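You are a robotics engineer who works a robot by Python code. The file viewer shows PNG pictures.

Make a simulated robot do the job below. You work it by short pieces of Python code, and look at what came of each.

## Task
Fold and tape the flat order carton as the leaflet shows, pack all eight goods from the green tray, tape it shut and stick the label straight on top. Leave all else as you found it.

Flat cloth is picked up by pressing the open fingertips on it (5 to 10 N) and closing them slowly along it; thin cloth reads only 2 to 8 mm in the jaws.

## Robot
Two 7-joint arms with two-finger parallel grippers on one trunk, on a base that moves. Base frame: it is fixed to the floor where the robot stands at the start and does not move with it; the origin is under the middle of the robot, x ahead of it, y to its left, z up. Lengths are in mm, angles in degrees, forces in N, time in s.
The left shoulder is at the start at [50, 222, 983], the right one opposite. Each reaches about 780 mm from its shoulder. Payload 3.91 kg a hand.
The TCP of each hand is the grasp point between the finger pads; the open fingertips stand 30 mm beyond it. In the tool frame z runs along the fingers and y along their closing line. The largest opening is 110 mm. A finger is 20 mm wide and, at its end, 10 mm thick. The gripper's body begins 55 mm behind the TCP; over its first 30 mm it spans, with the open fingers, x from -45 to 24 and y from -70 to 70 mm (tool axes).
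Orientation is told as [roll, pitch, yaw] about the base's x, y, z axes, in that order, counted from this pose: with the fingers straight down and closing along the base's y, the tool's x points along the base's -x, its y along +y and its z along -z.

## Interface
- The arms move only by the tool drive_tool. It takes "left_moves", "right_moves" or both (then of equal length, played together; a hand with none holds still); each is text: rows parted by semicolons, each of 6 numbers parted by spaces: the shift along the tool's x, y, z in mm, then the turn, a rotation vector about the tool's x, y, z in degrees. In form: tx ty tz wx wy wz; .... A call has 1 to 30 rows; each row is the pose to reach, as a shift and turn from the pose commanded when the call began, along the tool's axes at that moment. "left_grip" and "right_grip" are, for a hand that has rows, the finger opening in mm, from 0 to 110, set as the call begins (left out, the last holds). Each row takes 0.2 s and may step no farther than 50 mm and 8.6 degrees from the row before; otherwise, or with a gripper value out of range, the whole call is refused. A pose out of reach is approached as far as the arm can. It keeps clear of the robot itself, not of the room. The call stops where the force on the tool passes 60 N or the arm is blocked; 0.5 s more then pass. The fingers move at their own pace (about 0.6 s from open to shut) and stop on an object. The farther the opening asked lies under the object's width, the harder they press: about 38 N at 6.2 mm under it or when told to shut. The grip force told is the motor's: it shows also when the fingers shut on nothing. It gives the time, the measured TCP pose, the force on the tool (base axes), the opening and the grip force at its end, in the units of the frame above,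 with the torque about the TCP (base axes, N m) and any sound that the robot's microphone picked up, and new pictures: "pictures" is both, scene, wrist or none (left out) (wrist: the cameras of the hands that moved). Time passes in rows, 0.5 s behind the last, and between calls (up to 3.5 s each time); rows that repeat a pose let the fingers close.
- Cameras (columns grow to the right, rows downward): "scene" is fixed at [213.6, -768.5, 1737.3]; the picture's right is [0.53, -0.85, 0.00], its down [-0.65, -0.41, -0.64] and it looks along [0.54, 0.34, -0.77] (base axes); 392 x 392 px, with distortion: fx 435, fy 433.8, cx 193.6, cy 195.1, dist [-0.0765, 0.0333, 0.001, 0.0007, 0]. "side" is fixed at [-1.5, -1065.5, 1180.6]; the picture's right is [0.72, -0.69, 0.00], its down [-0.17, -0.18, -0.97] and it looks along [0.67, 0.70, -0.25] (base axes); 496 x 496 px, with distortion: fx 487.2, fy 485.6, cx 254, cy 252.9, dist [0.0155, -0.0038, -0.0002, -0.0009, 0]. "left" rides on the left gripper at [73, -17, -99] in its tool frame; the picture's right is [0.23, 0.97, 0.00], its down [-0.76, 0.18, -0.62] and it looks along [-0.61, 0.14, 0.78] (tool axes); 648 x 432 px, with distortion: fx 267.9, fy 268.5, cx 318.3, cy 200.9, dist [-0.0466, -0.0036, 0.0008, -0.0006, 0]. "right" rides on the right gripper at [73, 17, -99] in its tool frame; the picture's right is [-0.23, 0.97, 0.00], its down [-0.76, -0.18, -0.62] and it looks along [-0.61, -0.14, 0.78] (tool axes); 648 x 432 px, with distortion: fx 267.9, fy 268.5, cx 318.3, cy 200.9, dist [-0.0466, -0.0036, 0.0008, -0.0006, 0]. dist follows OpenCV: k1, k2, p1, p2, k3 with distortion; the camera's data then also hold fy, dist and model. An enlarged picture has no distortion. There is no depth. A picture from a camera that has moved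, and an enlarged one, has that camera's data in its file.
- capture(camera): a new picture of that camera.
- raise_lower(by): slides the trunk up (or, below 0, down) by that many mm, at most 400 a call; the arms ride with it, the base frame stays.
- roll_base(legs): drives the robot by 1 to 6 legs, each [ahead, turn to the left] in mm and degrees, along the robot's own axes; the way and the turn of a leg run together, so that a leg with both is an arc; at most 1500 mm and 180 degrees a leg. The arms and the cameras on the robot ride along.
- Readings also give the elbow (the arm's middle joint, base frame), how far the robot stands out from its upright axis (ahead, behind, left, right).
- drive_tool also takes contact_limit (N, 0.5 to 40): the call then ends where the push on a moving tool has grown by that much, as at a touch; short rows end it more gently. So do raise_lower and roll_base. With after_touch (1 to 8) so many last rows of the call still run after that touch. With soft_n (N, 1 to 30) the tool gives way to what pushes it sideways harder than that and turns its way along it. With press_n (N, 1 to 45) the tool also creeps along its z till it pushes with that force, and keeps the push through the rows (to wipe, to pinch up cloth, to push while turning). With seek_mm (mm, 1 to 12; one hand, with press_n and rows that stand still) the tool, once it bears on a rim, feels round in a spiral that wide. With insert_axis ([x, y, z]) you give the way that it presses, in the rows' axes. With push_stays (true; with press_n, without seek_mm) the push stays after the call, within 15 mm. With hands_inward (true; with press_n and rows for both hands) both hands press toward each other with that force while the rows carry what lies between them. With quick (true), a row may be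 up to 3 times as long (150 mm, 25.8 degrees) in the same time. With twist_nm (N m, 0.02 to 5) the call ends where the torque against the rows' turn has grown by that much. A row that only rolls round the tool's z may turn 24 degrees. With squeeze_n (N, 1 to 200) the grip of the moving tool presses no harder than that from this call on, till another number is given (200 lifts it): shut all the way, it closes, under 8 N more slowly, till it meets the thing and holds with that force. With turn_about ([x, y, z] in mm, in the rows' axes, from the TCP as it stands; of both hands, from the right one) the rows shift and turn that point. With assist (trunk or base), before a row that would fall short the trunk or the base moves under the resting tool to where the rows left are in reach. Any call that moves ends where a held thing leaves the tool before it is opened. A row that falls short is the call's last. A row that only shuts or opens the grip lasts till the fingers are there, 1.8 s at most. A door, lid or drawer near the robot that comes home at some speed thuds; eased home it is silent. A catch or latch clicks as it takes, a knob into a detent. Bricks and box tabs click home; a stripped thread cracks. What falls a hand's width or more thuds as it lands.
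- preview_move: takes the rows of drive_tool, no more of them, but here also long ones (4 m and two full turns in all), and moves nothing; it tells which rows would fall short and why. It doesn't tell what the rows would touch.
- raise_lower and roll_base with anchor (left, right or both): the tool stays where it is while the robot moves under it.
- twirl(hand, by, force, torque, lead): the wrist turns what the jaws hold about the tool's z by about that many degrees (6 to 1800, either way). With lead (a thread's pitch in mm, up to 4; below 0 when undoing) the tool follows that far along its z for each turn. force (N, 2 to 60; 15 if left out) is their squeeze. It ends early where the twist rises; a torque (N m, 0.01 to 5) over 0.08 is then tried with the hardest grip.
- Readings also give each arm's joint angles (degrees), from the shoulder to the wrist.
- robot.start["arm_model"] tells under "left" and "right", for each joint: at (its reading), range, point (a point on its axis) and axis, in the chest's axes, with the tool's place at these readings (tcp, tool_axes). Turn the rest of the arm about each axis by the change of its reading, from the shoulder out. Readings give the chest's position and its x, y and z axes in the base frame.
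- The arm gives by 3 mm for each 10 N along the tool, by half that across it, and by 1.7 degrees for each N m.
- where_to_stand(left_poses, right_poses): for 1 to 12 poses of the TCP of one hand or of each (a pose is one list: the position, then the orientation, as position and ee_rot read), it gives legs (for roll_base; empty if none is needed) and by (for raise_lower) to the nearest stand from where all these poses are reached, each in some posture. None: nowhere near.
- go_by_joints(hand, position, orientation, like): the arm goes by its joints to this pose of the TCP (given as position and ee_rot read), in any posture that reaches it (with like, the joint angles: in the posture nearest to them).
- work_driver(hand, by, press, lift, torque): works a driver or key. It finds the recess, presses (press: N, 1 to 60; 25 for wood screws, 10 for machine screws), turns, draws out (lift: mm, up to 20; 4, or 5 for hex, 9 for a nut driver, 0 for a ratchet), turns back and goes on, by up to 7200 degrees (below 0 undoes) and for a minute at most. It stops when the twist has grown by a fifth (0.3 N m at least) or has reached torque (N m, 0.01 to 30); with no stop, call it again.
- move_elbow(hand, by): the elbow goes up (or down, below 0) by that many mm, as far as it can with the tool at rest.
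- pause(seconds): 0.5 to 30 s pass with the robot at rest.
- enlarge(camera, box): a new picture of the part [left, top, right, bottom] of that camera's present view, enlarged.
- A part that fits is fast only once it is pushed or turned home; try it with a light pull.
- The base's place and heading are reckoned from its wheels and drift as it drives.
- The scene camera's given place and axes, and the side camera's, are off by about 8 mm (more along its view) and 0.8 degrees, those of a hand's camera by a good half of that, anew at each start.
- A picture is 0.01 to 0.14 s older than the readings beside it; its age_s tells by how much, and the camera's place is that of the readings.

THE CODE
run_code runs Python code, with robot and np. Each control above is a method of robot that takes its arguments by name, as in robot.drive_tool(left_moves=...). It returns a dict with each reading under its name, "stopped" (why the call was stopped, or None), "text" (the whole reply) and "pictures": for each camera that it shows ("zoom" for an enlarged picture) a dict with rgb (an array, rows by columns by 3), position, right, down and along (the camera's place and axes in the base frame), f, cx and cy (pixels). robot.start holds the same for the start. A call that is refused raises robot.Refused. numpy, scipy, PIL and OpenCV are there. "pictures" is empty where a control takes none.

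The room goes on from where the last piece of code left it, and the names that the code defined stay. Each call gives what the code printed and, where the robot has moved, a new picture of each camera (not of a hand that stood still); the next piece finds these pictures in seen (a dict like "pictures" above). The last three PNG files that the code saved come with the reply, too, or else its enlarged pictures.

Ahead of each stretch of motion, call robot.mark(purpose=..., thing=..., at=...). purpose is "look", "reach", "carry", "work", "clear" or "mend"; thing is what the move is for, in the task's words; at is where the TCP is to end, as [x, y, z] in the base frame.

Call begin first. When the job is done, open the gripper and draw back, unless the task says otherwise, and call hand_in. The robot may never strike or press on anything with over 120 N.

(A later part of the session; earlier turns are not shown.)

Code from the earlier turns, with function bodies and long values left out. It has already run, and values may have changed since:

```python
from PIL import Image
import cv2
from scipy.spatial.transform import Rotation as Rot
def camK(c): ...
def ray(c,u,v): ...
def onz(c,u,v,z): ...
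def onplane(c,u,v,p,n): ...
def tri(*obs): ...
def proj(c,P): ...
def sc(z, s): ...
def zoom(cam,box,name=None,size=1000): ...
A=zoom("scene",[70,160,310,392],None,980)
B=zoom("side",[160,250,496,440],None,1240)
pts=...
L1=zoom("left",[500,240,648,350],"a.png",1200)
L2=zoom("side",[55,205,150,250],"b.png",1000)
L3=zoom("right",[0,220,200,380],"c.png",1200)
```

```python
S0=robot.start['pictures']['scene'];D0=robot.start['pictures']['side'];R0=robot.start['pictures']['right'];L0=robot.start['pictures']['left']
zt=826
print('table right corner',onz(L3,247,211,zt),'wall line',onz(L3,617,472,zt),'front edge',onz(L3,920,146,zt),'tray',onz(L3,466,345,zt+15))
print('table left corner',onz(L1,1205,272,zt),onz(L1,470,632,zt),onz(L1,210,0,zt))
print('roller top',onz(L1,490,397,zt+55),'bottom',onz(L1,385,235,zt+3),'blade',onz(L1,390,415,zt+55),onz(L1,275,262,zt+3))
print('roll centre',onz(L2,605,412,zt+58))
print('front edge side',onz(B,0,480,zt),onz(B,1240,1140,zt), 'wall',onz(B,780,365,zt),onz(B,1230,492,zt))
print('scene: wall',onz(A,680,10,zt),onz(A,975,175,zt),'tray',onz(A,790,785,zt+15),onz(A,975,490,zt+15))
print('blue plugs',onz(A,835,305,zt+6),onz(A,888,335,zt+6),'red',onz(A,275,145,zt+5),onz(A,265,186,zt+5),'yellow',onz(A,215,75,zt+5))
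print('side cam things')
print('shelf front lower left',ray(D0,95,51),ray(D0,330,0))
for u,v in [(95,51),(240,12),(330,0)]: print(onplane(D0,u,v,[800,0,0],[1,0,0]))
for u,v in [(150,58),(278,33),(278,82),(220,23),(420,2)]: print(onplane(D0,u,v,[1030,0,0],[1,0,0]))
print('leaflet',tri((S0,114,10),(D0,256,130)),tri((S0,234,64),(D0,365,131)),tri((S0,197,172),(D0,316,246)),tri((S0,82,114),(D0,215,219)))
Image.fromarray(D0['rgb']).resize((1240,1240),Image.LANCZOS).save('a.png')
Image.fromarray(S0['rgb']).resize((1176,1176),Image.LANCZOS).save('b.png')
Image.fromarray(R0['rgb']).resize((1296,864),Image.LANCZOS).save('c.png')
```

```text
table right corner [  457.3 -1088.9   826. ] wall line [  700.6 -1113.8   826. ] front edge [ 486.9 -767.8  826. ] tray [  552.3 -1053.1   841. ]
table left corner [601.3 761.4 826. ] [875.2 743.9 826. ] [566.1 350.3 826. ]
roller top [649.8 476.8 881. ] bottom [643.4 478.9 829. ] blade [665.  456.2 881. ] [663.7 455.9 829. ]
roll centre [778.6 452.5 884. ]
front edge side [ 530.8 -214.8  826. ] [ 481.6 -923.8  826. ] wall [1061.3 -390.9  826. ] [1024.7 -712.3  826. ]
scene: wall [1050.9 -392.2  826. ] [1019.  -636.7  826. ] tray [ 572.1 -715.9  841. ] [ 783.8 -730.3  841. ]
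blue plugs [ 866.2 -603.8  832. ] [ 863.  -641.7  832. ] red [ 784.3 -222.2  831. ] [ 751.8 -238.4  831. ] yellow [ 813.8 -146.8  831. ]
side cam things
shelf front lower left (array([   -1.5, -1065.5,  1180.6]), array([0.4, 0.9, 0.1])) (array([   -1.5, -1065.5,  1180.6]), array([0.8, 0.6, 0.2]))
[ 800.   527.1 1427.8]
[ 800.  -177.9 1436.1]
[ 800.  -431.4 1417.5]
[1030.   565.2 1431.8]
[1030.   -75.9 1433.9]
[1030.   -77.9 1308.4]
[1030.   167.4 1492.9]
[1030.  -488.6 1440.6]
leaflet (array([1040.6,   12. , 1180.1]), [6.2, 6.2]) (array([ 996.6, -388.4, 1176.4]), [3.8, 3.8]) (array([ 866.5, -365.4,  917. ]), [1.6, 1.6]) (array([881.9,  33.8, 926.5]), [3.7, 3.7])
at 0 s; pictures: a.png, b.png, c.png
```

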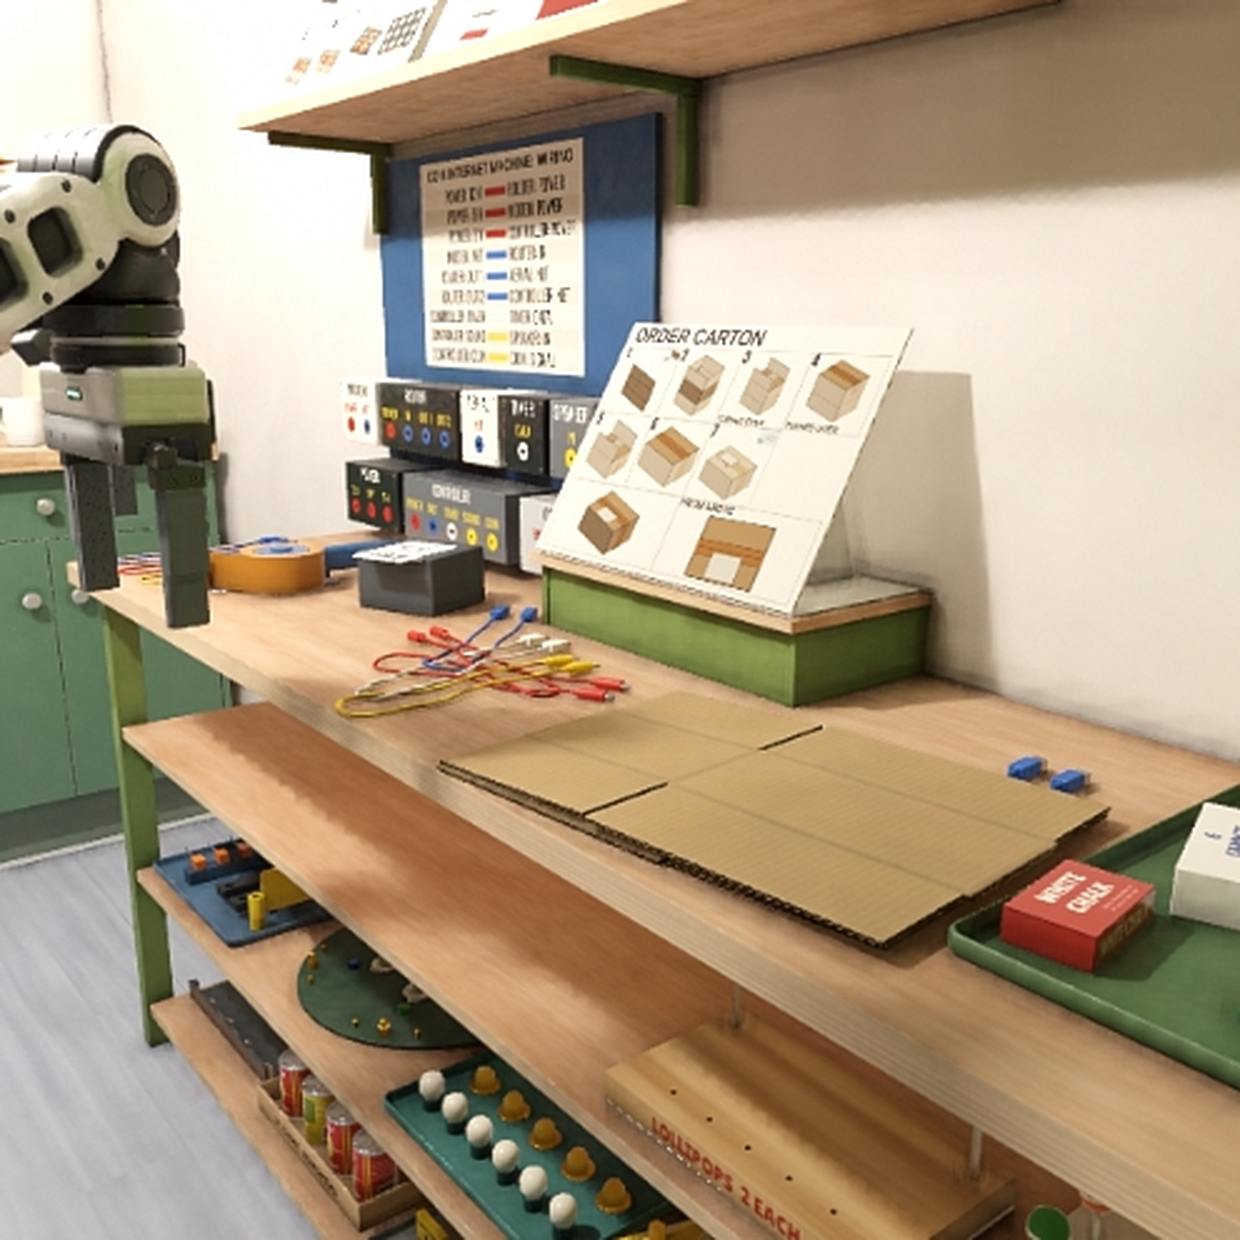

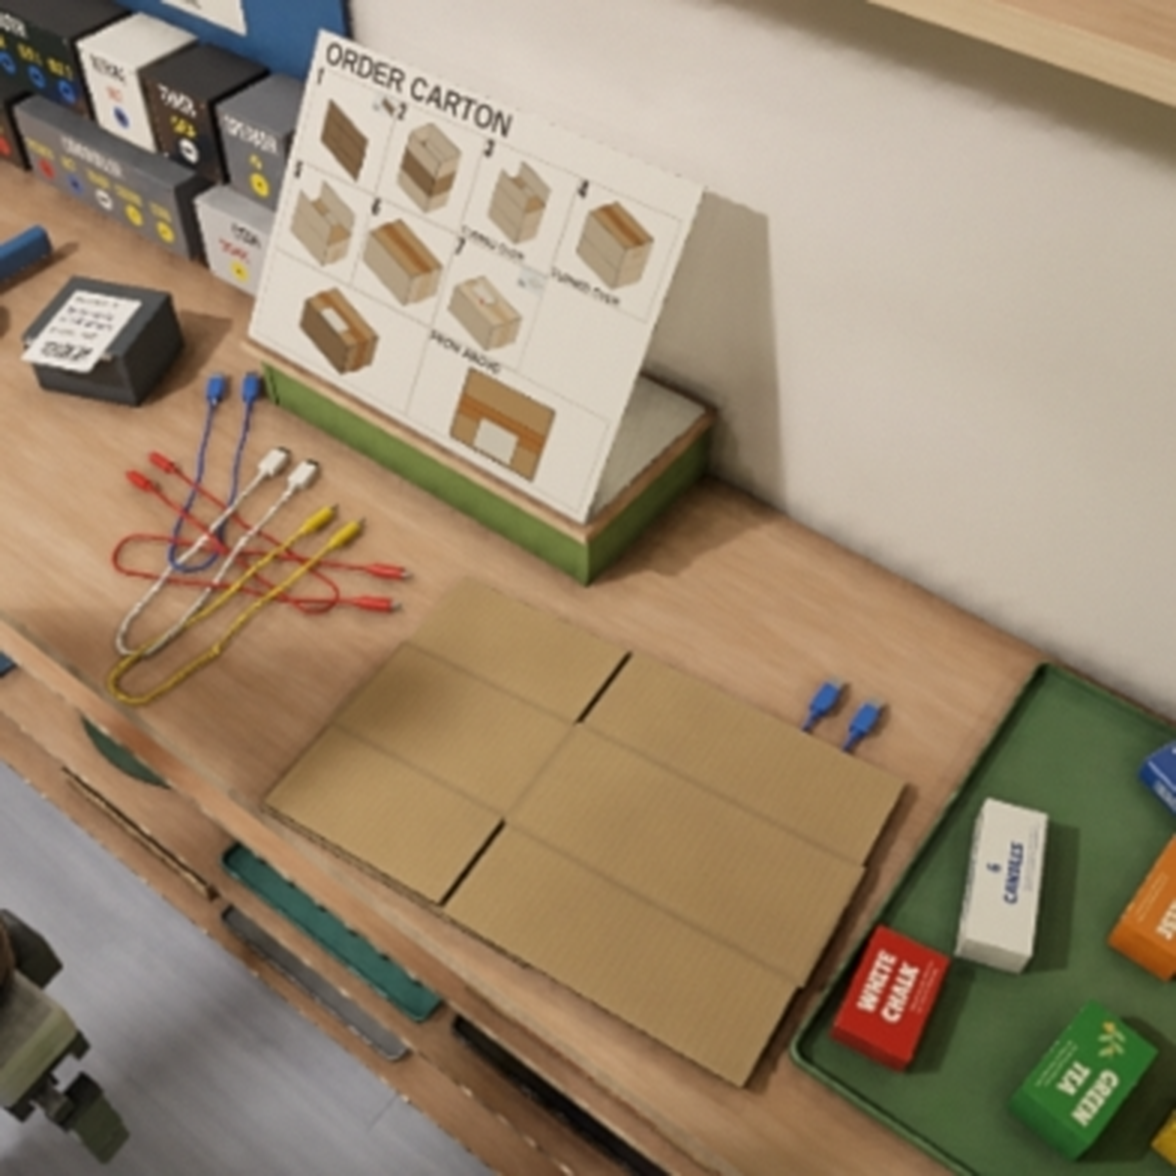

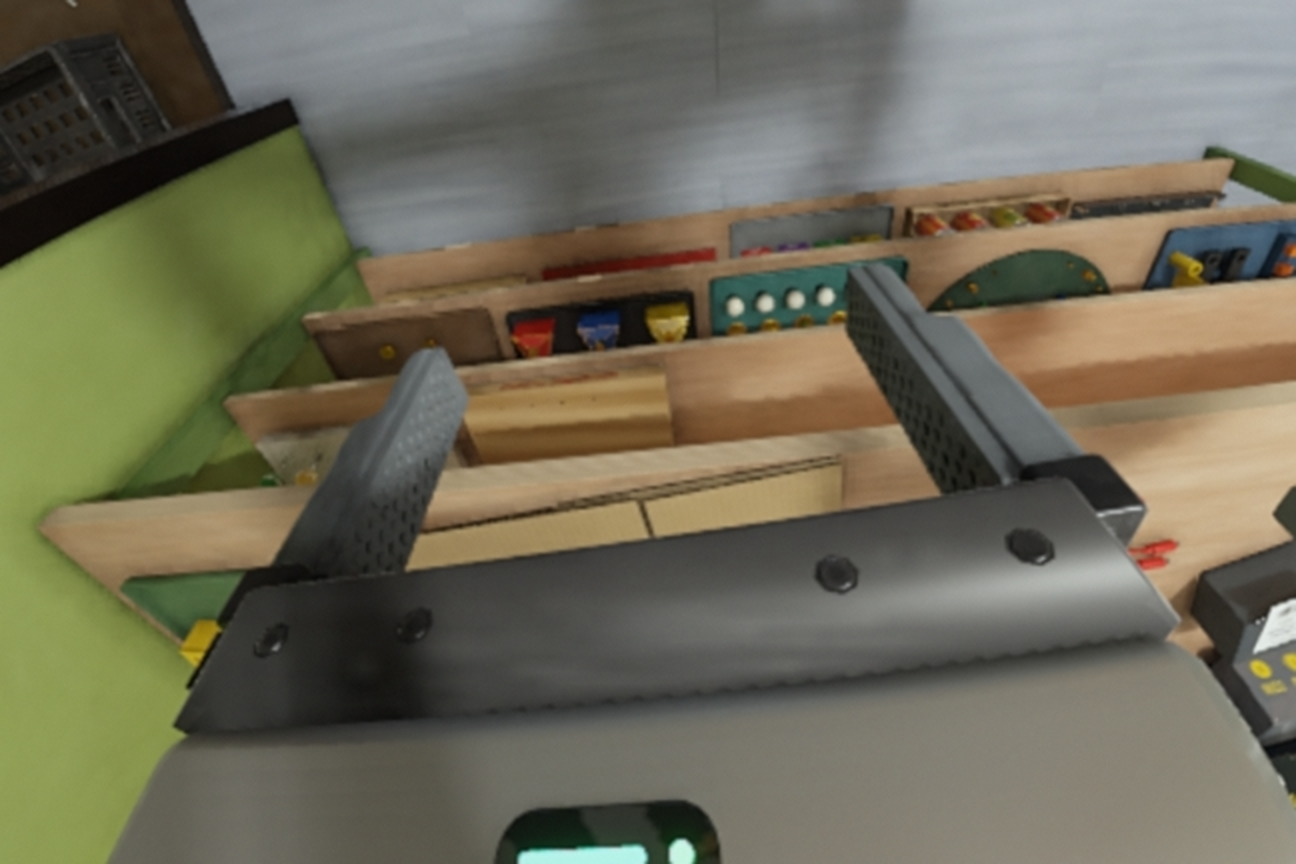

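```python
E1=zoom("side",[170,275,255,345],"a.png",1200)
E2=zoom("side",[320,310,440,395],"b.png",1200)
E3=zoom("scene",[230,270,310,370],"c.png",1200)
```

```text
at 0 s; pictures: a.png, b.png, c.png
```

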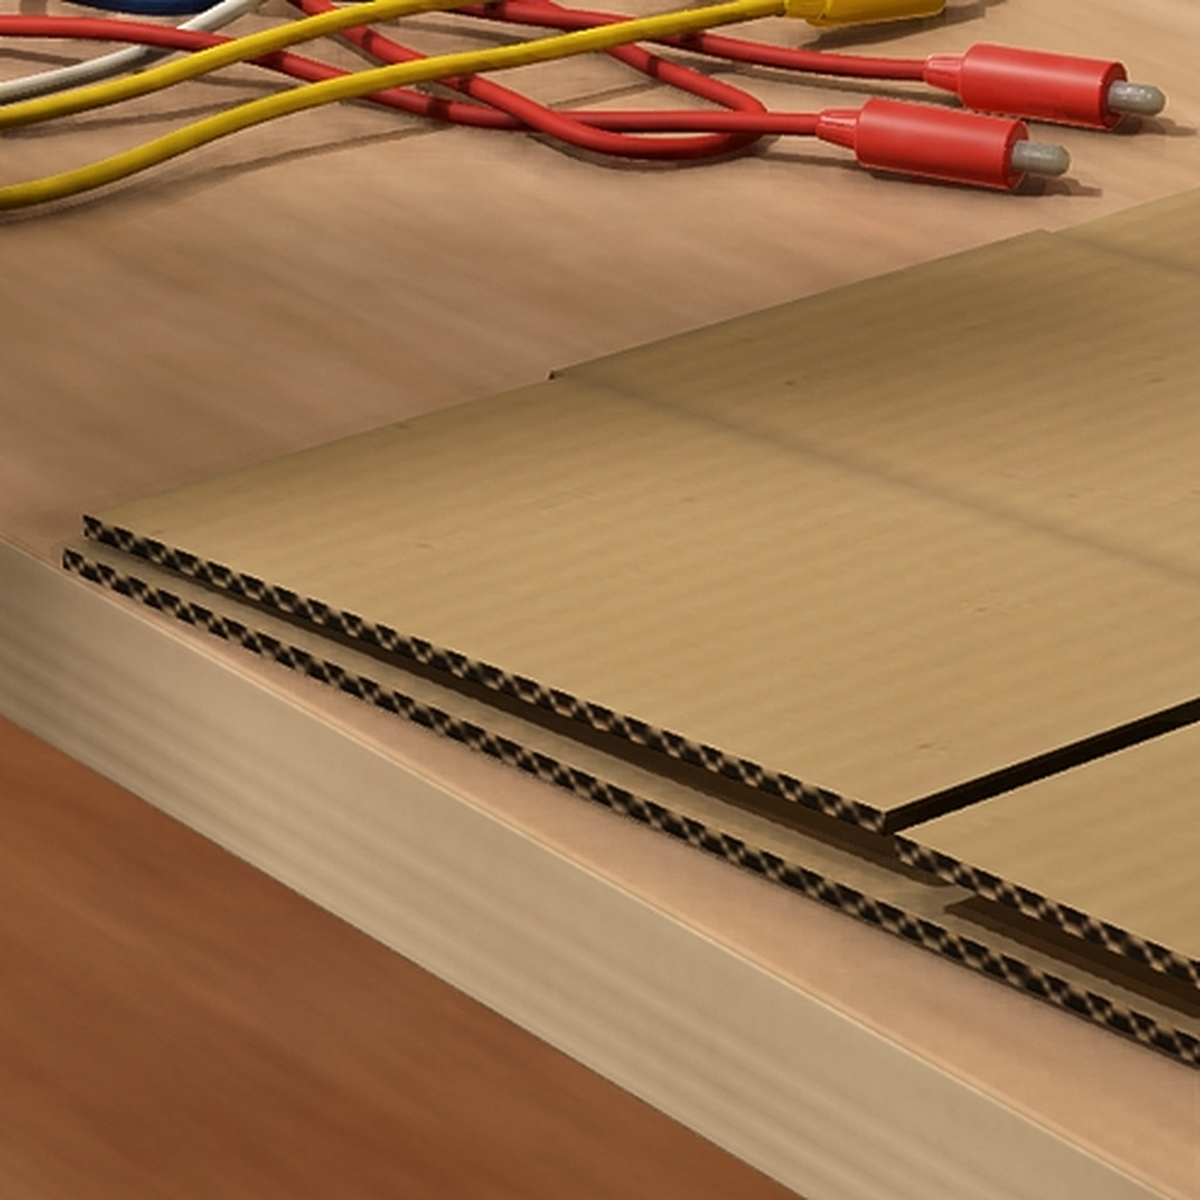

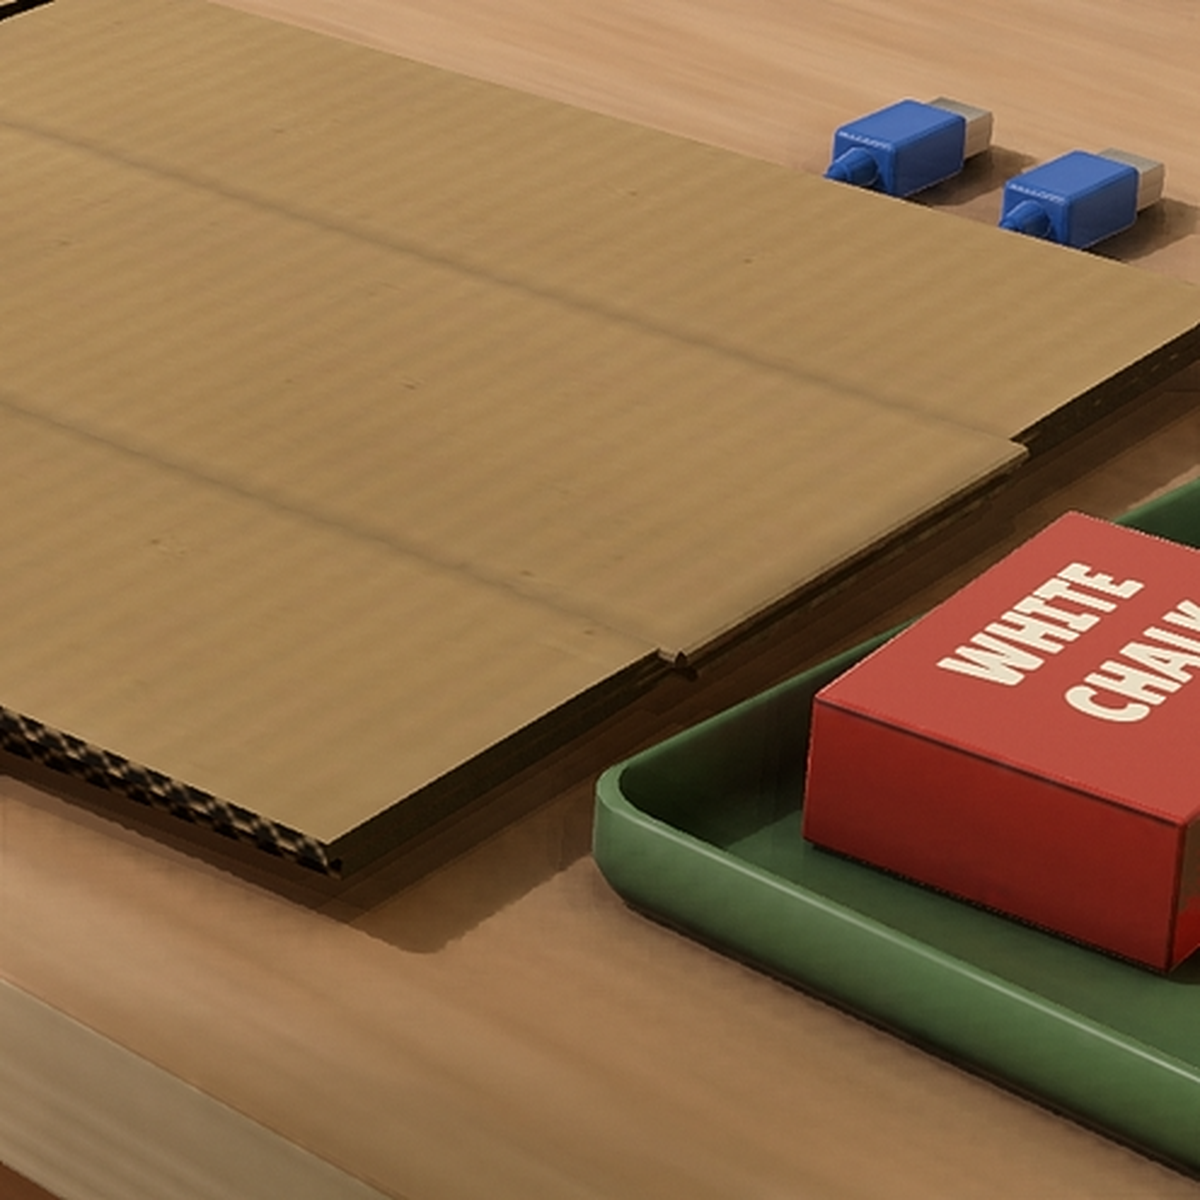

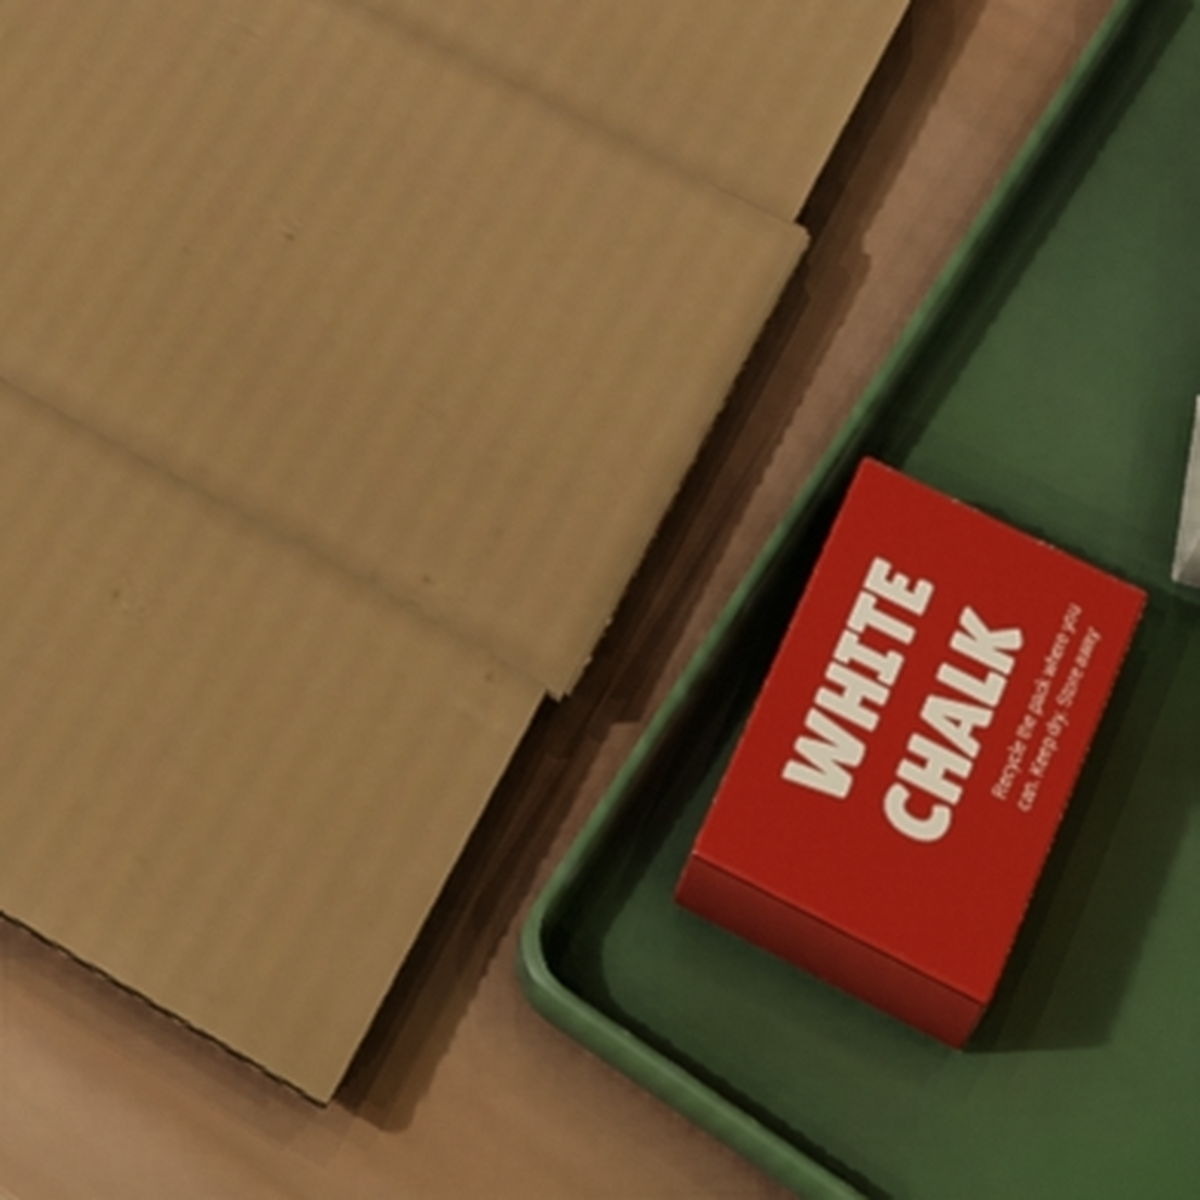

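```python
print('C near',tri((E2,682,655),(E3,560,697)),'C far',tri((E2,1022,447),(E3,806,232)),'corner',tri((E2,330,843),(E3,327,1100)))
print('chalk',tri((E2,816,695),(E3,693,850)),tri((E2,1070,511),(E3,866,457)),tri((E2,1185,823),(E3,988,1002)),tri((E2,1170,970),(E3,962,1050)),tri((E2,804,838),(E3,675,900)))
for u,v in [(545,895),(680,680),(860,400),(1110,5)]: print('rim',onz(E3,u,v,843))
print('wall floor end',onz(R0,148,63,0),onz(R0,146,50,0),onz(R0,172,125,0), onz(R0,116,54,0))
print(onplane(R0,148,63,[457,-1089,0],[0.075,1,0]),onplane(R0,0,133,[457,-1089,0],[0.075,1,0]),onplane(R0,0,107,[457,-1089,0],[0.075,1,0]))
print('lowest shelf', onplane(R0,178,129,[530,-215,0],[1,-0.075,0]),onplane(R0,152,158,[530,-215,0],[1,-0.075,0]),onplane(R0,113,199,[530,-215,0],[1,-0.075,0]))
AM=robot.start['arm_model']
RD=np.diag([-1.,1,-1])
def eul2R(e): return Rot.from_euler('xyz',e,degrees=True).as_matrix()@RD
def R2eul(R): return Rot.from_matrix(R@RD).as_euler('xyz',degrees=True)
def rv(v): return Rot.from_rotvec(np.radians(np.array(v,float))).as_matrix()
def unit(v): v=np.array(v,float); return v/np.linalg.norm(v)
def Rzx(z,x):
    z=unit(z); x=np.array(x,float); x=unit(x-(x@z)*z); return np.column_stack([x,np.cross(z,x),z])
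def Rzy(z,y):
    z=unit(z); y=np.array(y,float); y=unit(y-(y@z)*z); return np.column_stack([np.cross(y,z),y,z])
def rod(a,t):
    K=np.array([[0,-a[2],a[1]],[a[2],0,-a[0]],[-a[1],a[0],0]]); return np.eye(3)+np.sin(t)*K+(1-np.cos(t))*K@K
MD={h:dict(q0=np.array(AM[h]['at']),P=np.array(AM[h]['point']),A=np.array([unit(a) for a in AM[h]['axis']]),tcp=np.array(AM[h]['tcp']),R=Rot.from_matrix(np.array(AM[h]['tool_axes']).T).as_matrix(),lim=np.array(AM[h]['range'])) for h in ('left','right')}
def fk(h,q):
    m=MD[h];R=np.eye(3);t=np.zeros(3);P=[];Ax=[]
    for i in range(7):
        p=R@m['P'][i]+t;a=R@m['A'][i];P.append(p);Ax.append(a)
        Q=rod(a,np.radians(q[i]-m['q0'][i]));R=Q@R;t=Q@(t-p)+p
    return R@m['tcp']+t,R@m['R'],np.array(P),np.array(Ax)
def ik(h,p,R,q,it=60,center=0.0):
    m=MD[h];q=np.array(q,float);lo,hi=m['lim'][:,0]+1,m['lim'][:,1]-1
    for k in range(it):
        pp,RR,P,Ax=fk(h,q)
        e=np.r_[(p-pp)/300,Rot.from_matrix(R@RR.T).as_rotvec()]
        if np.linalg.norm(e)<1e-3 and (center==0 or k>15): break
        J=np.vstack([np.cross(Ax,pp-P).T/300,Ax.T])
        act=np.ones(7)
        for _ in range(3):
            Ja=J*act
            Jp=Ja.T@np.linalg.inv(Ja@Ja.T+2e-3*np.eye(6))
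            dq=np.degrees(Jp@e)
            if center:
                u=(q-(lo+hi)/2)/((hi-lo)/2); dq+=act*((np.eye(7)-np.linalg.pinv(Ja)@Ja)@(-center*u**5*10))
            bad=((q+dq>hi)&(q>=hi-1e-6))|((q+dq<lo)&(q<=lo+1e-6))
            if not bad.any(): break
            act[bad]=0
        s=np.abs(dq).max()
        if s>20: dq*=20/s
        q=np.clip(q+dq,lo,hi)
    pp,RR,P,Ax=fk(h,q)
    return q,np.linalg.norm(p-pp),np.degrees(np.linalg.norm(Rot.from_matrix(R@RR.T).as_rotvec()))
def margin(h,q):
    l=MD[h]['lim']; return np.minimum(q-l[:,0],l[:,1]-q).min()
def chest(x,y,hd,z): return np.array([x,y,z],float),rv([0,0,hd])
def ikall(h,p,R,ch,n=25,seed=0):
    rs=np.random.RandomState(seed);out=[];c,C=ch
    for i in range(n):
        l=MD[h]['lim'];q=l[:,0]+rs.rand(7)*(l[:,1]-l[:,0])
        q,e,a=ik(h,C.T@(np.array(p,float)-c),C.T@R,q,center=1)
        if e<2 and a<1 and all(np.abs(q-o[1]).max()>25 for o in out): out.append((round(margin(h,q)),q,C@fk(h,q)[2][3]+c))
    return sorted(out,key=lambda o:-o[0])
for h in MD:
    P=MD[h]['P'];print(h,np.linalg.norm(P[3]-P[1]),np.linalg.norm(P[5]-P[3]),np.linalg.norm(MD[h]['tcp']-P[5]))
    print(fk(h,[0,0,0,0,0,0,0])[:3])
```

```text
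C near (array([ 622. , -704.1,  836.5]), [4.9, 4.9]) C far (array([ 732.3, -702.8,  836.8]), [4.1, 4.1]) corner (array([ 534.3, -701.3,  836.2]), [4.4, 4.4])
chalk (array([ 603.5, -737.2,  848.3]), [4.5, 4.5]) (array([ 688.6, -732.7,  848.9]), [4.4, 4.4]) (array([ 606.3, -792.4,  848.1]), [4.6, 4.6]) (array([ 605.9, -792.5,  825.6]), [4.7, 4.7]) (array([ 603.3, -737.4,  825.4]), [4.4, 4.4])
rim [ 581.5 -714.6  843. ]
rim [ 630.5 -717.9  843. ]
rim [ 699.1 -723.2  843. ]
rim [ 804.9 -730.7  843. ]
wall floor end [  238.2 -1087.4     0. ] [  194.1 -1067.8     0. ] [  497.4 -1133.      0. ] [  173.6 -1194.9     0. ]
[  237.  -1072.5    24.2] [  233.  -1072.2   664.4] [  189.6 -1068.9   627.8]
lowest shelf [  470.8 -1004.9   173.3] [ 471.5 -994.4  402.5] [ 471.5 -995.2  615.7]
left 298.24724642484125 288.65716689526346 190.00005263157166
(array([  50. ,  222.5, -775.5]), array([[-1., -0., -0.],
       [-0.,  1.,  0.],
       [ 0.,  0., -1.]]), array([[  50. ,  157.8,    0. ],
       [  50. ,  222.2,    0. ],
       [  50. ,  222.2,  -89.3],
       [  70. ,  222.2, -297.6],
       [  49.9,  222.3, -389.7],
       [  50. ,  222.3, -585.5],
       [  49.9,  222.4, -640.5]]))
right 298.3225100457557 288.66503078828237 190.00002631578766
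(array([  50. , -222.2, -775.6]), array([[-1., -0.,  0.],
       [-0.,  1.,  0.],
       [-0.,  0., -1.]]), array([[  50. , -157.8,    0. ],
       [  50. , -222.2,    0. ],
       [  50. , -222.2,  -89.3],
       [  70. , -222.2, -297.6],
       [  50.1, -222.2, -389.8],
       [  50. , -222.2, -585.6],
       [  50. , -222.2, -640.6]]))
at 0 s; pictures: none, as the robot has not moved
```

```python
from scipy.spatial.transform import Slerp
ST=dict(robot.start); CMD={}
def meas(h): return np.array(ST[h+'_position'],float),eul2R(ST[h+'_ee_rot'])
for h in ('left','right'): CMD[h]=meas(h)
def ang(Ra,Rb): return np.degrees(np.linalg.norm(Rot.from_matrix(Ra.T@Rb).as_rotvec()))
def upd(r):
    for k,v in r.items():
        if k not in('pictures',): ST[k]=v
def brief(r,hs=('left','right')):
    s='t=%s stop=%s'%(r.get('clock'),r.get('stopped'))
    for h in hs:
        if h+'_position' in r: s+='\n %s p%s e%s F%s T%s w%s g%s q%s'%(h[0],r[h+'_position'],r[h+'_ee_rot'],r[h+'_contact_force'],r[h+'_torque'],r[h+'_width'],r[h+'_finger_force'],[round(a) for a in r[h+'_joint angles']])
    known=('clock','left_','right_','trunk travel','robot x','stands out','chest ')
    ex=[l for l in r['text'].split('\n') if not l.startswith(known)]
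    if ex: s+='\n  '+' | '.join(ex)
    print(s)
def lerp(a,b,t):
    return a[0]+(b[0]-a[0])*t, a[1]@Rot.from_rotvec(Rot.from_matrix(a[1].T@b[1]).as_rotvec()*t).as_matrix()
def PP(p,R):
    R=np.array(R,float)
    return (np.array(p,float), R if R.shape==(3,3) else eul2R(R))
def plan(keys,v=35,w=7.5,ease=True,start=None):
    # keys: dict hand -> list of poses (same length); returns dict hand -> list of row poses
    hs=list(keys); K={h:[(start or CMD)[h]]+list(keys[h]) for h in hs}; n=len(K[hs[0]])-1
    vs=np.broadcast_to(v,(n,)); ws=np.broadcast_to(w,(n,))
    d=np.array([max(1e-6,max(max(np.linalg.norm(K[h][i+1][0]-K[h][i][0])/vs[i],ang(K[h][i][1],K[h][i+1][1])/ws[i]) for h in hs)) for i in range(n)])
    T=np.r_[0,np.cumsum(d)]
    if ease and T[-1]>2:
        N=int(np.ceil(T[-1]+1)); st=np.ones(N); st[0]=st[-1]=0.5
    else:
        N=max(1,int(np.ceil(T[-1]-1e-6))); st=np.ones(N)
    ts=np.cumsum(st)/st.sum()*T[-1]
    out={h:[] for h in hs}
    for t in ts:
        i=min(n-1,np.searchsorted(T,t,side='right')-1)
        for h in hs: out[h].append(lerp(K[h][i],K[h][i+1],min(1,(t-T[i])/d[i])))
    return out
def rowtxt(c,poses):
    return '; '.join(' '.join('%.2f'%a for a in np.r_[c[1].T@(p-c[0]),np.degrees(Rot.from_matrix(c[1].T@R).as_rotvec())]) for p,R in poses)
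def run(rows,lg=None,rg=None,quiet=False,**kw):
    hs=list(rows);n=len(rows[hs[0]]); nc=int(np.ceil(n/30)); per=int(np.ceil(n/nc))
    for i in range(0,n,per):
        a={h+'_moves':rowtxt(CMD[h],rows[h][i:i+per]) for h in hs}
        if i==0:
            if lg is not None: a['left_grip']=lg
            if rg is not None: a['right_grip']=rg
        r=robot.drive_tool(**a,**kw); upd(r)
        for h in hs:
            tgt=rows[h][i:i+per][-1]; m=meas(h); F=np.linalg.norm(ST[h+'_contact_force'])
            if r['stopped'] or 'press_n' in kw or 'soft_n' in kw or np.linalg.norm(m[0]-tgt[0])>3+0.5*F or ang(m[1],tgt[1])>4:
                if not r['stopped'] and not 'press_n' in kw: print('!! off target',h,m[0]-tgt[0],ang(m[1],tgt[1]))
                CMD[h]=m
            else: CMD[h]=tgt
        if r['stopped']: break
    if not quiet or r['stopped']: brief(r,hs)
    return r
def mv(L=None,R=None,v=35,w=7.5,hold=0,ease=True,**kw):
    keys={}
    if L is not None: keys['left']=L
    if R is not None: keys['right']=R
    rows=plan(keys,v,w,ease)
    for h in rows: rows[h]+= [rows[h][-1]]*hold
    return run(rows,**kw)
def prev(L=None,R=None):
    a={}
    if L is not None: a['left_moves']=rowtxt(CMD['left'],L)
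    if R is not None: a['right_moves']=rowtxt(CMD['right'],R)
    r=robot.preview_move(**a); print(r['text']); return r
def other(r):
    upd(r)
    for h in CMD: CMD[h]=meas(h)
    brief(r); print('base',r.get('robot x, y, heading'),'chest',r.get('chest position'),'out',r.get('stands out'))
    return r
def curchest(): return np.array(ST['chest position'],float), rv([0,0,ST['robot x, y, heading'][2]])
def simpath(h,poses,ch,q=None,verbose=True):
    q=np.array(ST[h+'_joint angles'] if q is None else q,float);c,C=ch;worst=(0,0);mm=999
    for p,R in poses:
        q,e,a=ik(h,C.T@(p-c),C.T@R,q,it=25,center=0.3); worst=(max(worst[0],e),max(worst[1],a)); mm=min(mm,margin(h,q))
    if verbose: print(h,'worst',np.round(worst,1),'min margin',round(mm),'q',q.round(),'elbow',(C@fk(h,q)[2][3]+c).round())
    return q
ZT=823
for cz in (1080,1180):
  ch=chest(150,-410,0,cz);print('chest',cz)
  for h,p,e in [('right',[715,-655,866],[15,0,0]),('right',[700,-520,1040],[35,0,0]),('right',[565,-528,910],[0,-90,0]),('right',[690,-528,1076],[0,0,0]),('left',[700,-240,850],[-30,0,0]),('left',[700,-240,850],[0,-30,90]),('left',[700,-240,850],[-45,0,0]),('left',[565,-270,910],[0,-90,0]),('left',[690,-270,1076],[0,0,0])]:
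    o=ikall(h,p,eul2R(e),ch,n=10)
    print(h,p,e,[(m,q.round().tolist(),el.round().tolist()) for m,q,el in o[:2]])
```

```text
chest 1080
right [715, -655, 866] [15, 0, 0] [(24, [74.0, 37.0, -65.0, 63.0, 86.0, -91.0, 23.0], [443.0, -795.0, 1020.0]), (15, [72.0, 36.0, -61.0, 63.0, -97.0, 93.0, -157.0], [443.0, -792.0, 1012.0])]
right [700, -520, 1040] [35, 0, 0] [(27, [103.0, 32.0, -90.0, 66.0, -54.0, 80.0, -145.0], [456.0, -773.0, 1139.0]), (23, [89.0, 29.0, -64.0, 66.0, 106.0, -92.0, 40.0], [469.0, -762.0, 1085.0])]
right [565, -528, 910] [0, -90, 0] [(10, [-21.0, -10.0, -21.0, 134.0, -37.0, -27.0, 17.0], [111.0, -573.0, 801.0]), (10, [-10.0, 12.0, -33.0, 134.0, -52.0, -46.0, 48.0], [165.0, -685.0, 788.0])]
right [690, -528, 1076] [0, 0, 0] [(10, [111.0, 17.0, -91.0, 57.0, -75.0, 105.0, -138.0], [471.0, -698.0, 1185.0])]
left [700, -240, 850] [-30, 0, 0] [(33, [67.0, 35.0, -61.0, 69.0, 94.0, -82.0, 27.0], [437.0, -30.0, 990.0]), (19, [59.0, 30.0, -44.0, 69.0, -99.0, 91.0, -153.0], [434.0, -51.0, 955.0])]
left [700, -240, 850] [0, -30, 90] [(10, [85.0, 13.0, -95.0, 61.0, -112.0, 105.0, -44.0], [493.0, -138.0, 1053.0]), (1, [51.0, -22.0, 5.0, 61.0, -51.0, -113.0, 84.0], [429.0, -296.0, 923.0])]
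left [700, -240, 850] [-45, 0, 0] [(33, [59.0, 35.0, -49.0, 65.0, 100.0, -82.0, 18.0], [423.0, -30.0, 959.0]), (11, [52.0, 28.0, -30.0, 65.0, -95.0, 92.0, -161.0], [421.0, -59.0, 927.0])]
left [565, -270, 910] [0, -90, 0] [(8, [-22.0, -11.0, -16.0, 136.0, -25.0, -26.0, 7.0], [108.0, -249.0, 803.0]), (8, [-12.0, 14.0, -28.0, 136.0, -48.0, -43.0, 46.0], [155.0, -126.0, 792.0])]
left [690, -270, 1076] [0, 0, 0] [(11, [113.0, 20.0, -94.0, 58.0, -73.0, 104.0, -140.0], [465.0, -106.0, 1190.0])]
chest 1180
right [715, -655, 866] [15, 0, 0] [(34, [66.0, 34.0, -68.0, 56.0, 83.0, -81.0, 17.0], [439.0, -781.0, 1080.0]), (9, [78.0, 35.0, -95.0, 56.0, -77.0, 70.0, -163.0], [449.0, -787.0, 1126.0])]
right [700, -520, 1040] [35, 0, 0] [(31, [77.0, 31.0, -63.0, 71.0, 101.0, -84.0, 37.0], [458.0, -772.0, 1128.0]), (24, [92.0, 34.0, -90.0, 71.0, -60.0, 71.0, -148.0], [457.0, -784.0, 1188.0])]
right [565, -528, 910] [0, -90, 0] [(27, [-13.0, 17.0, -36.0, 117.0, -76.0, -40.0, 79.0], [151.0, -709.0, 896.0]), (5, [-28.0, -18.0, -10.0, 117.0, -20.0, -1.0, -1.0], [87.0, -535.0, 922.0])]
right [690, -528, 1076] [0, 0, 0] [(28, [110.0, 20.0, -108.0, 68.0, -68.0, 87.0, -136.0], [471.0, -716.0, 1273.0]), (14, [95.0, 21.0, -82.0, 68.0, -89.0, 101.0, -133.0], [483.0, -721.0, 1209.0])]
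left [700, -240, 850] [-30, 0, 0] [(39, [56.0, 30.0, -57.0, 59.0, 87.0, -76.0, 18.0], [427.0, -54.0, 1041.0]), (8, [50.0, 25.0, -41.0, 59.0, -106.0, 84.0, -164.0], [420.0, -73.0, 1015.0])]
left [700, -240, 850] [0, -30, 90] [(15, [68.0, 9.0, -82.0, 50.0, -131.0, 100.0, -48.0], [477.0, -161.0, 1073.0]), (3, [46.0, -20.0, 5.0, 50.0, -48.0, -100.0, 94.0], [416.0, -286.0, 999.0])]
left [700, -240, 850] [-45, 0, 0] [(40, [54.0, 30.0, -54.0, 52.0, 102.0, -75.0, 5.0], [420.0, -52.0, 1032.0]), (7, [83.0, 31.0, -125.0, 52.0, -14.0, 55.0, 165.0], [462.0, -51.0, 1138.0])]
left [565, -270, 910] [0, -90, 0] [(25, [-16.0, 18.0, -31.0, 119.0, -75.0, -36.0, 80.0], [138.0, -105.0, 900.0]), (8, [-27.0, -15.0, -8.0, 119.0, -8.0, -3.0, -8.0], [86.0, -266.0, 916.0])]
left [690, -270, 1076] [0, 0, 0] [(27, [110.0, 23.0, -108.0, 69.0, -69.0, 88.0, -137.0], [466.0, -88.0, 1271.0]), (14, [96.0, 24.0, -82.0, 69.0, -89.0, 101.0, -135.0], [478.0, -83.0, 1210.0])]
at 0 s; pictures: none, as the robot has not moved
```

```python
robot.mark(purpose="reach",thing="flat order carton",at=[715,-660,868])
r=other(robot.roll_base(legs=[[0,-90],[260,0],[236,90]]))
if not r['stopped']:
    r=other(robot.raise_lower(by=160))
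```

```text
t=9.6 stop=None
 l p[541.8, -504.7, 1045.1] e[0.0, 0.0, -1.3] F[0.2, 0.0, 0.3] T[0.03, 0.0, 0.01] w109.9 g0.0 q[122, -5, -83, 62, -63, 107, -107]
 r p[395.4, -817.4, 1052.1] e[-0.1, 0.0, -1.4] F[-0.3, -0.7, 0.3] T[0.0, -0.02, -0.01] w110.2 g0.2 q[22, 114, 15, 109, -53, 115, -154]
  cut short: leg 3
base [149.7, -416.3, -1.5] chest [146.3, -415.6, 982.6] out [441.0, 293.0, 293.0, 562.0]
t=12.1 stop=None
 l p[542.6, -503.0, 1203.3] e[0.0, 0.0, -1.3] F[-0.8, 1.5, -0.1] T[-0.02, 0.04, 0.0] w109.9 g0.0 q[122, -5, -84, 62, -63, 107, -107]
 r p[396.1, -818.3, 1211.7] e[-0.1, 0.0, -1.4] F[1.0, -0.1, -0.1] T[0.01, 0.02, 0.0] w110.2 g0.1 q[22, 114, 15, 109, -53, 115, -154]
base [149.8, -416.3, -1.5] chest [148.4, -416.9, 1142.8] out [441.0, 293.0, 293.0, 562.0]
at 12 s; pictures: scene, right, left, side
```

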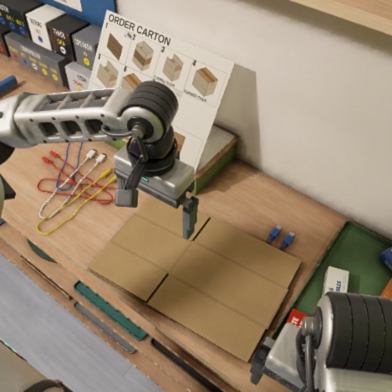

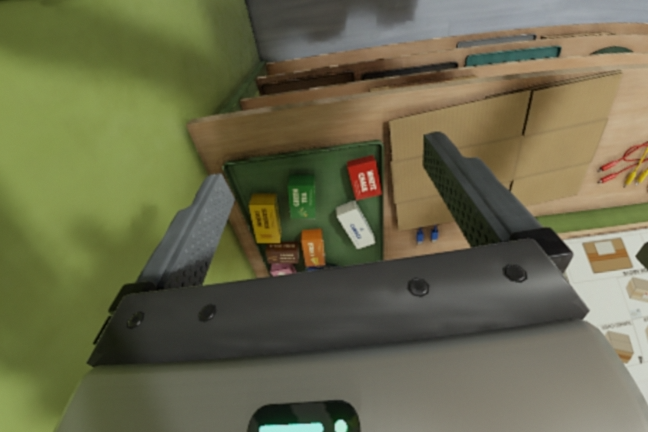

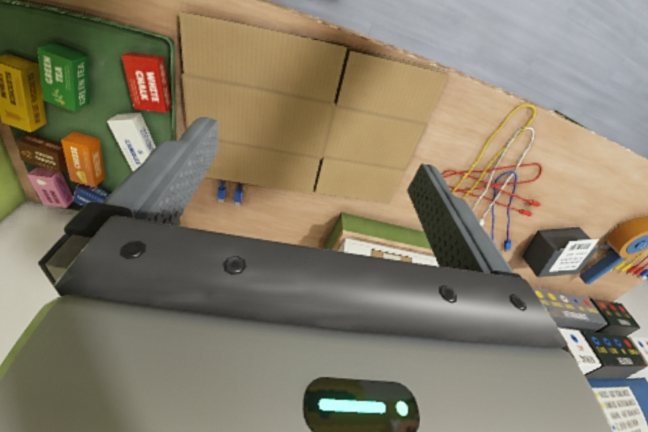

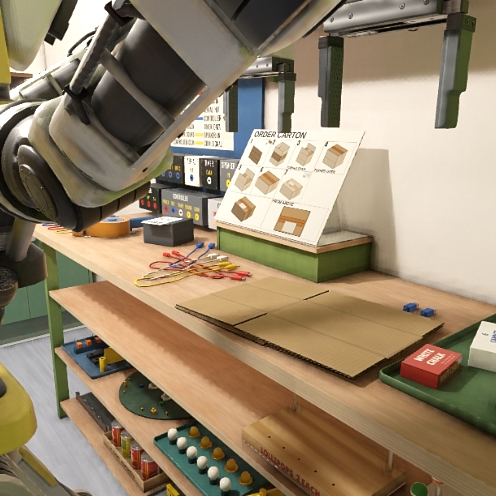

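```python
V1={k:dict(v) for k,v in seen.items()}; ST1=dict(ST)
G1=zoom("left",[515,195,648,305],"a.png",1200)
G2=zoom("left",[0,35,190,225],"b.png",1300)
G3=zoom("right",[215,125,400,290],"c.png",1300)
```

```text
at 12 s; pictures: a.png, b.png, c.png
```

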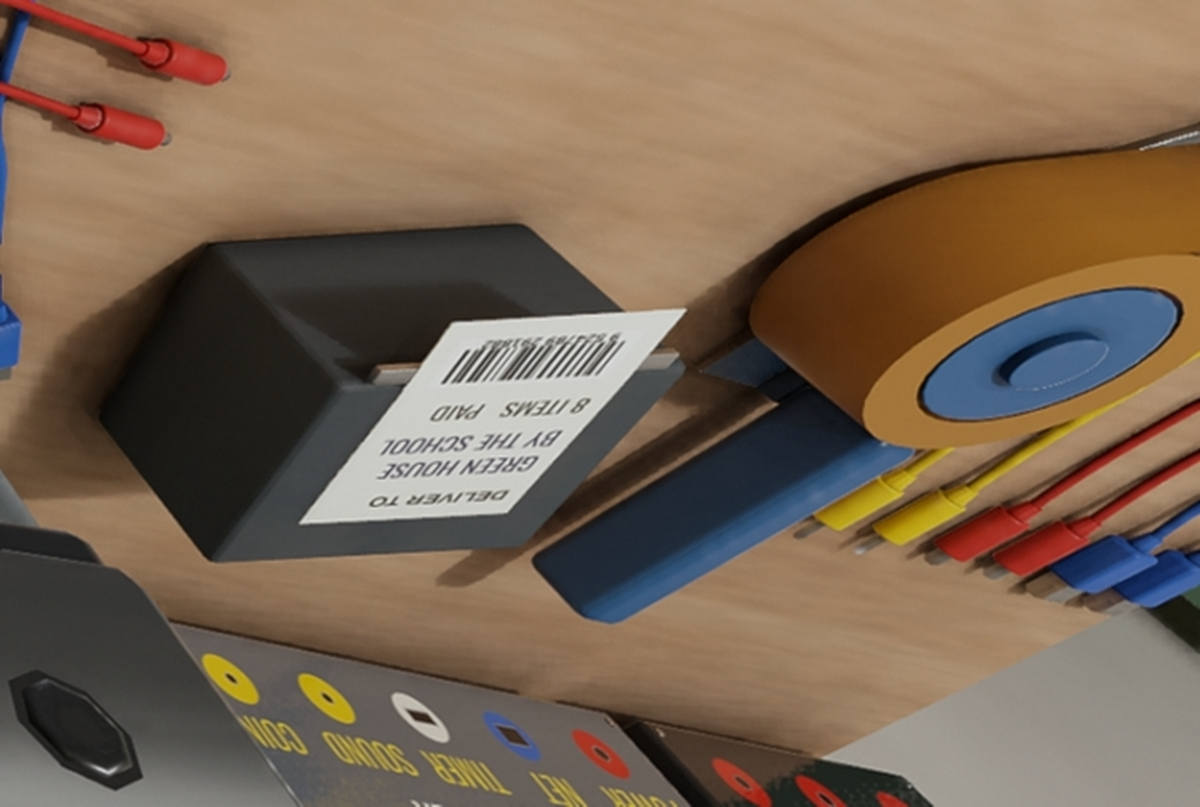

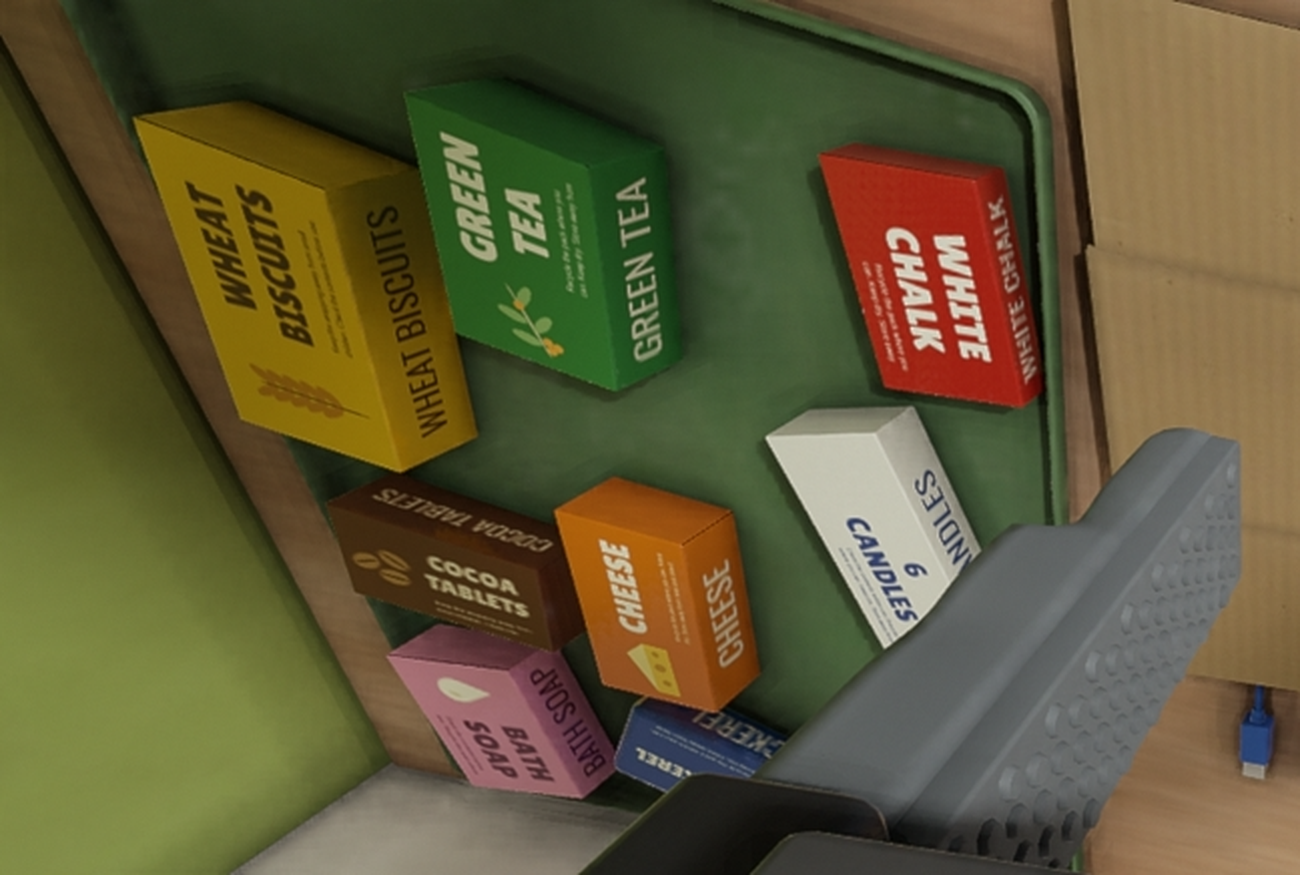

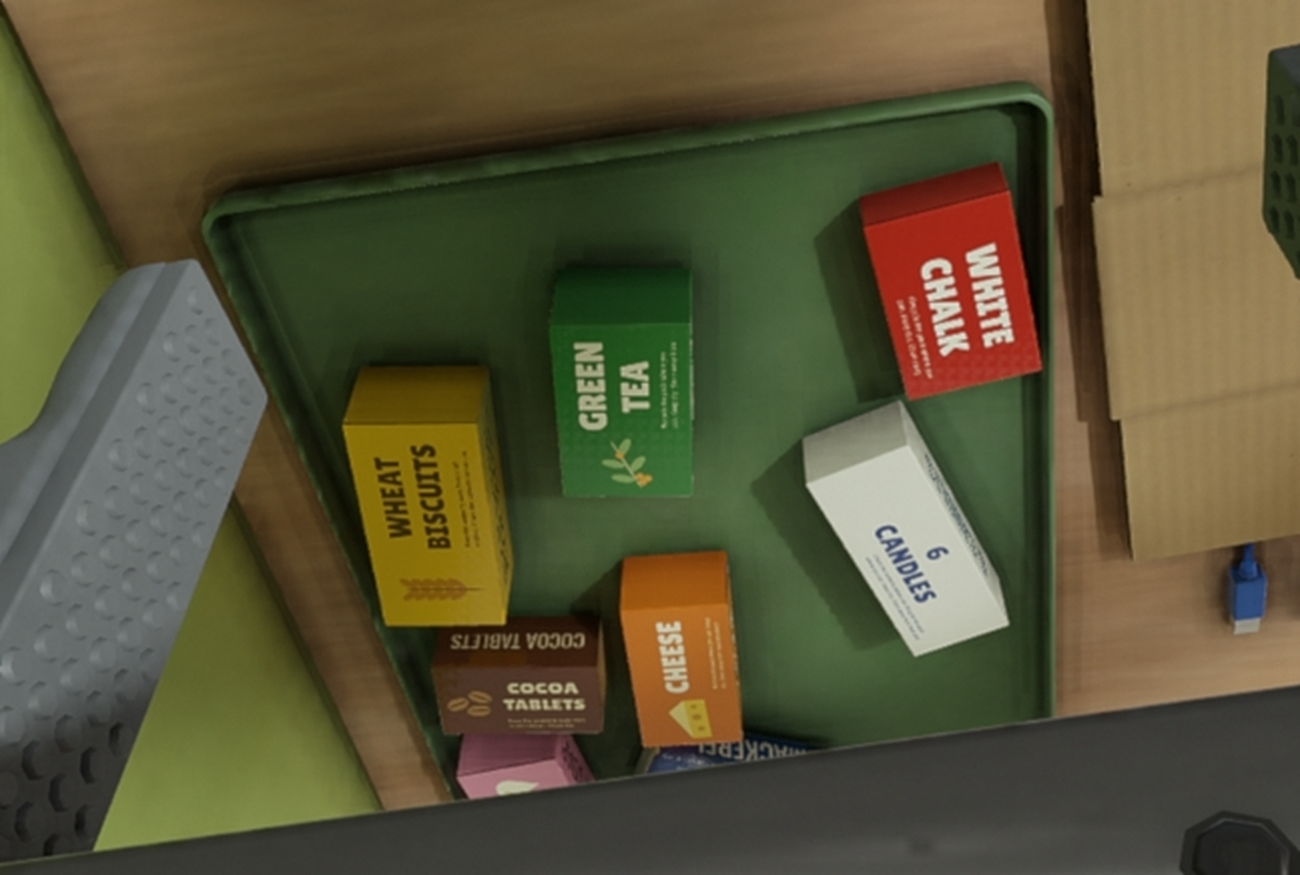

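```python
H1=zoom("left",[165,0,465,210],"a.png",1400)
H2=zoom("right",[375,55,635,250],"b.png",1400)
H3=zoom("side",[210,0,490,150],"c.png",1400)
```

```text
at 12 s; pictures: a.png, b.png, c.png
```

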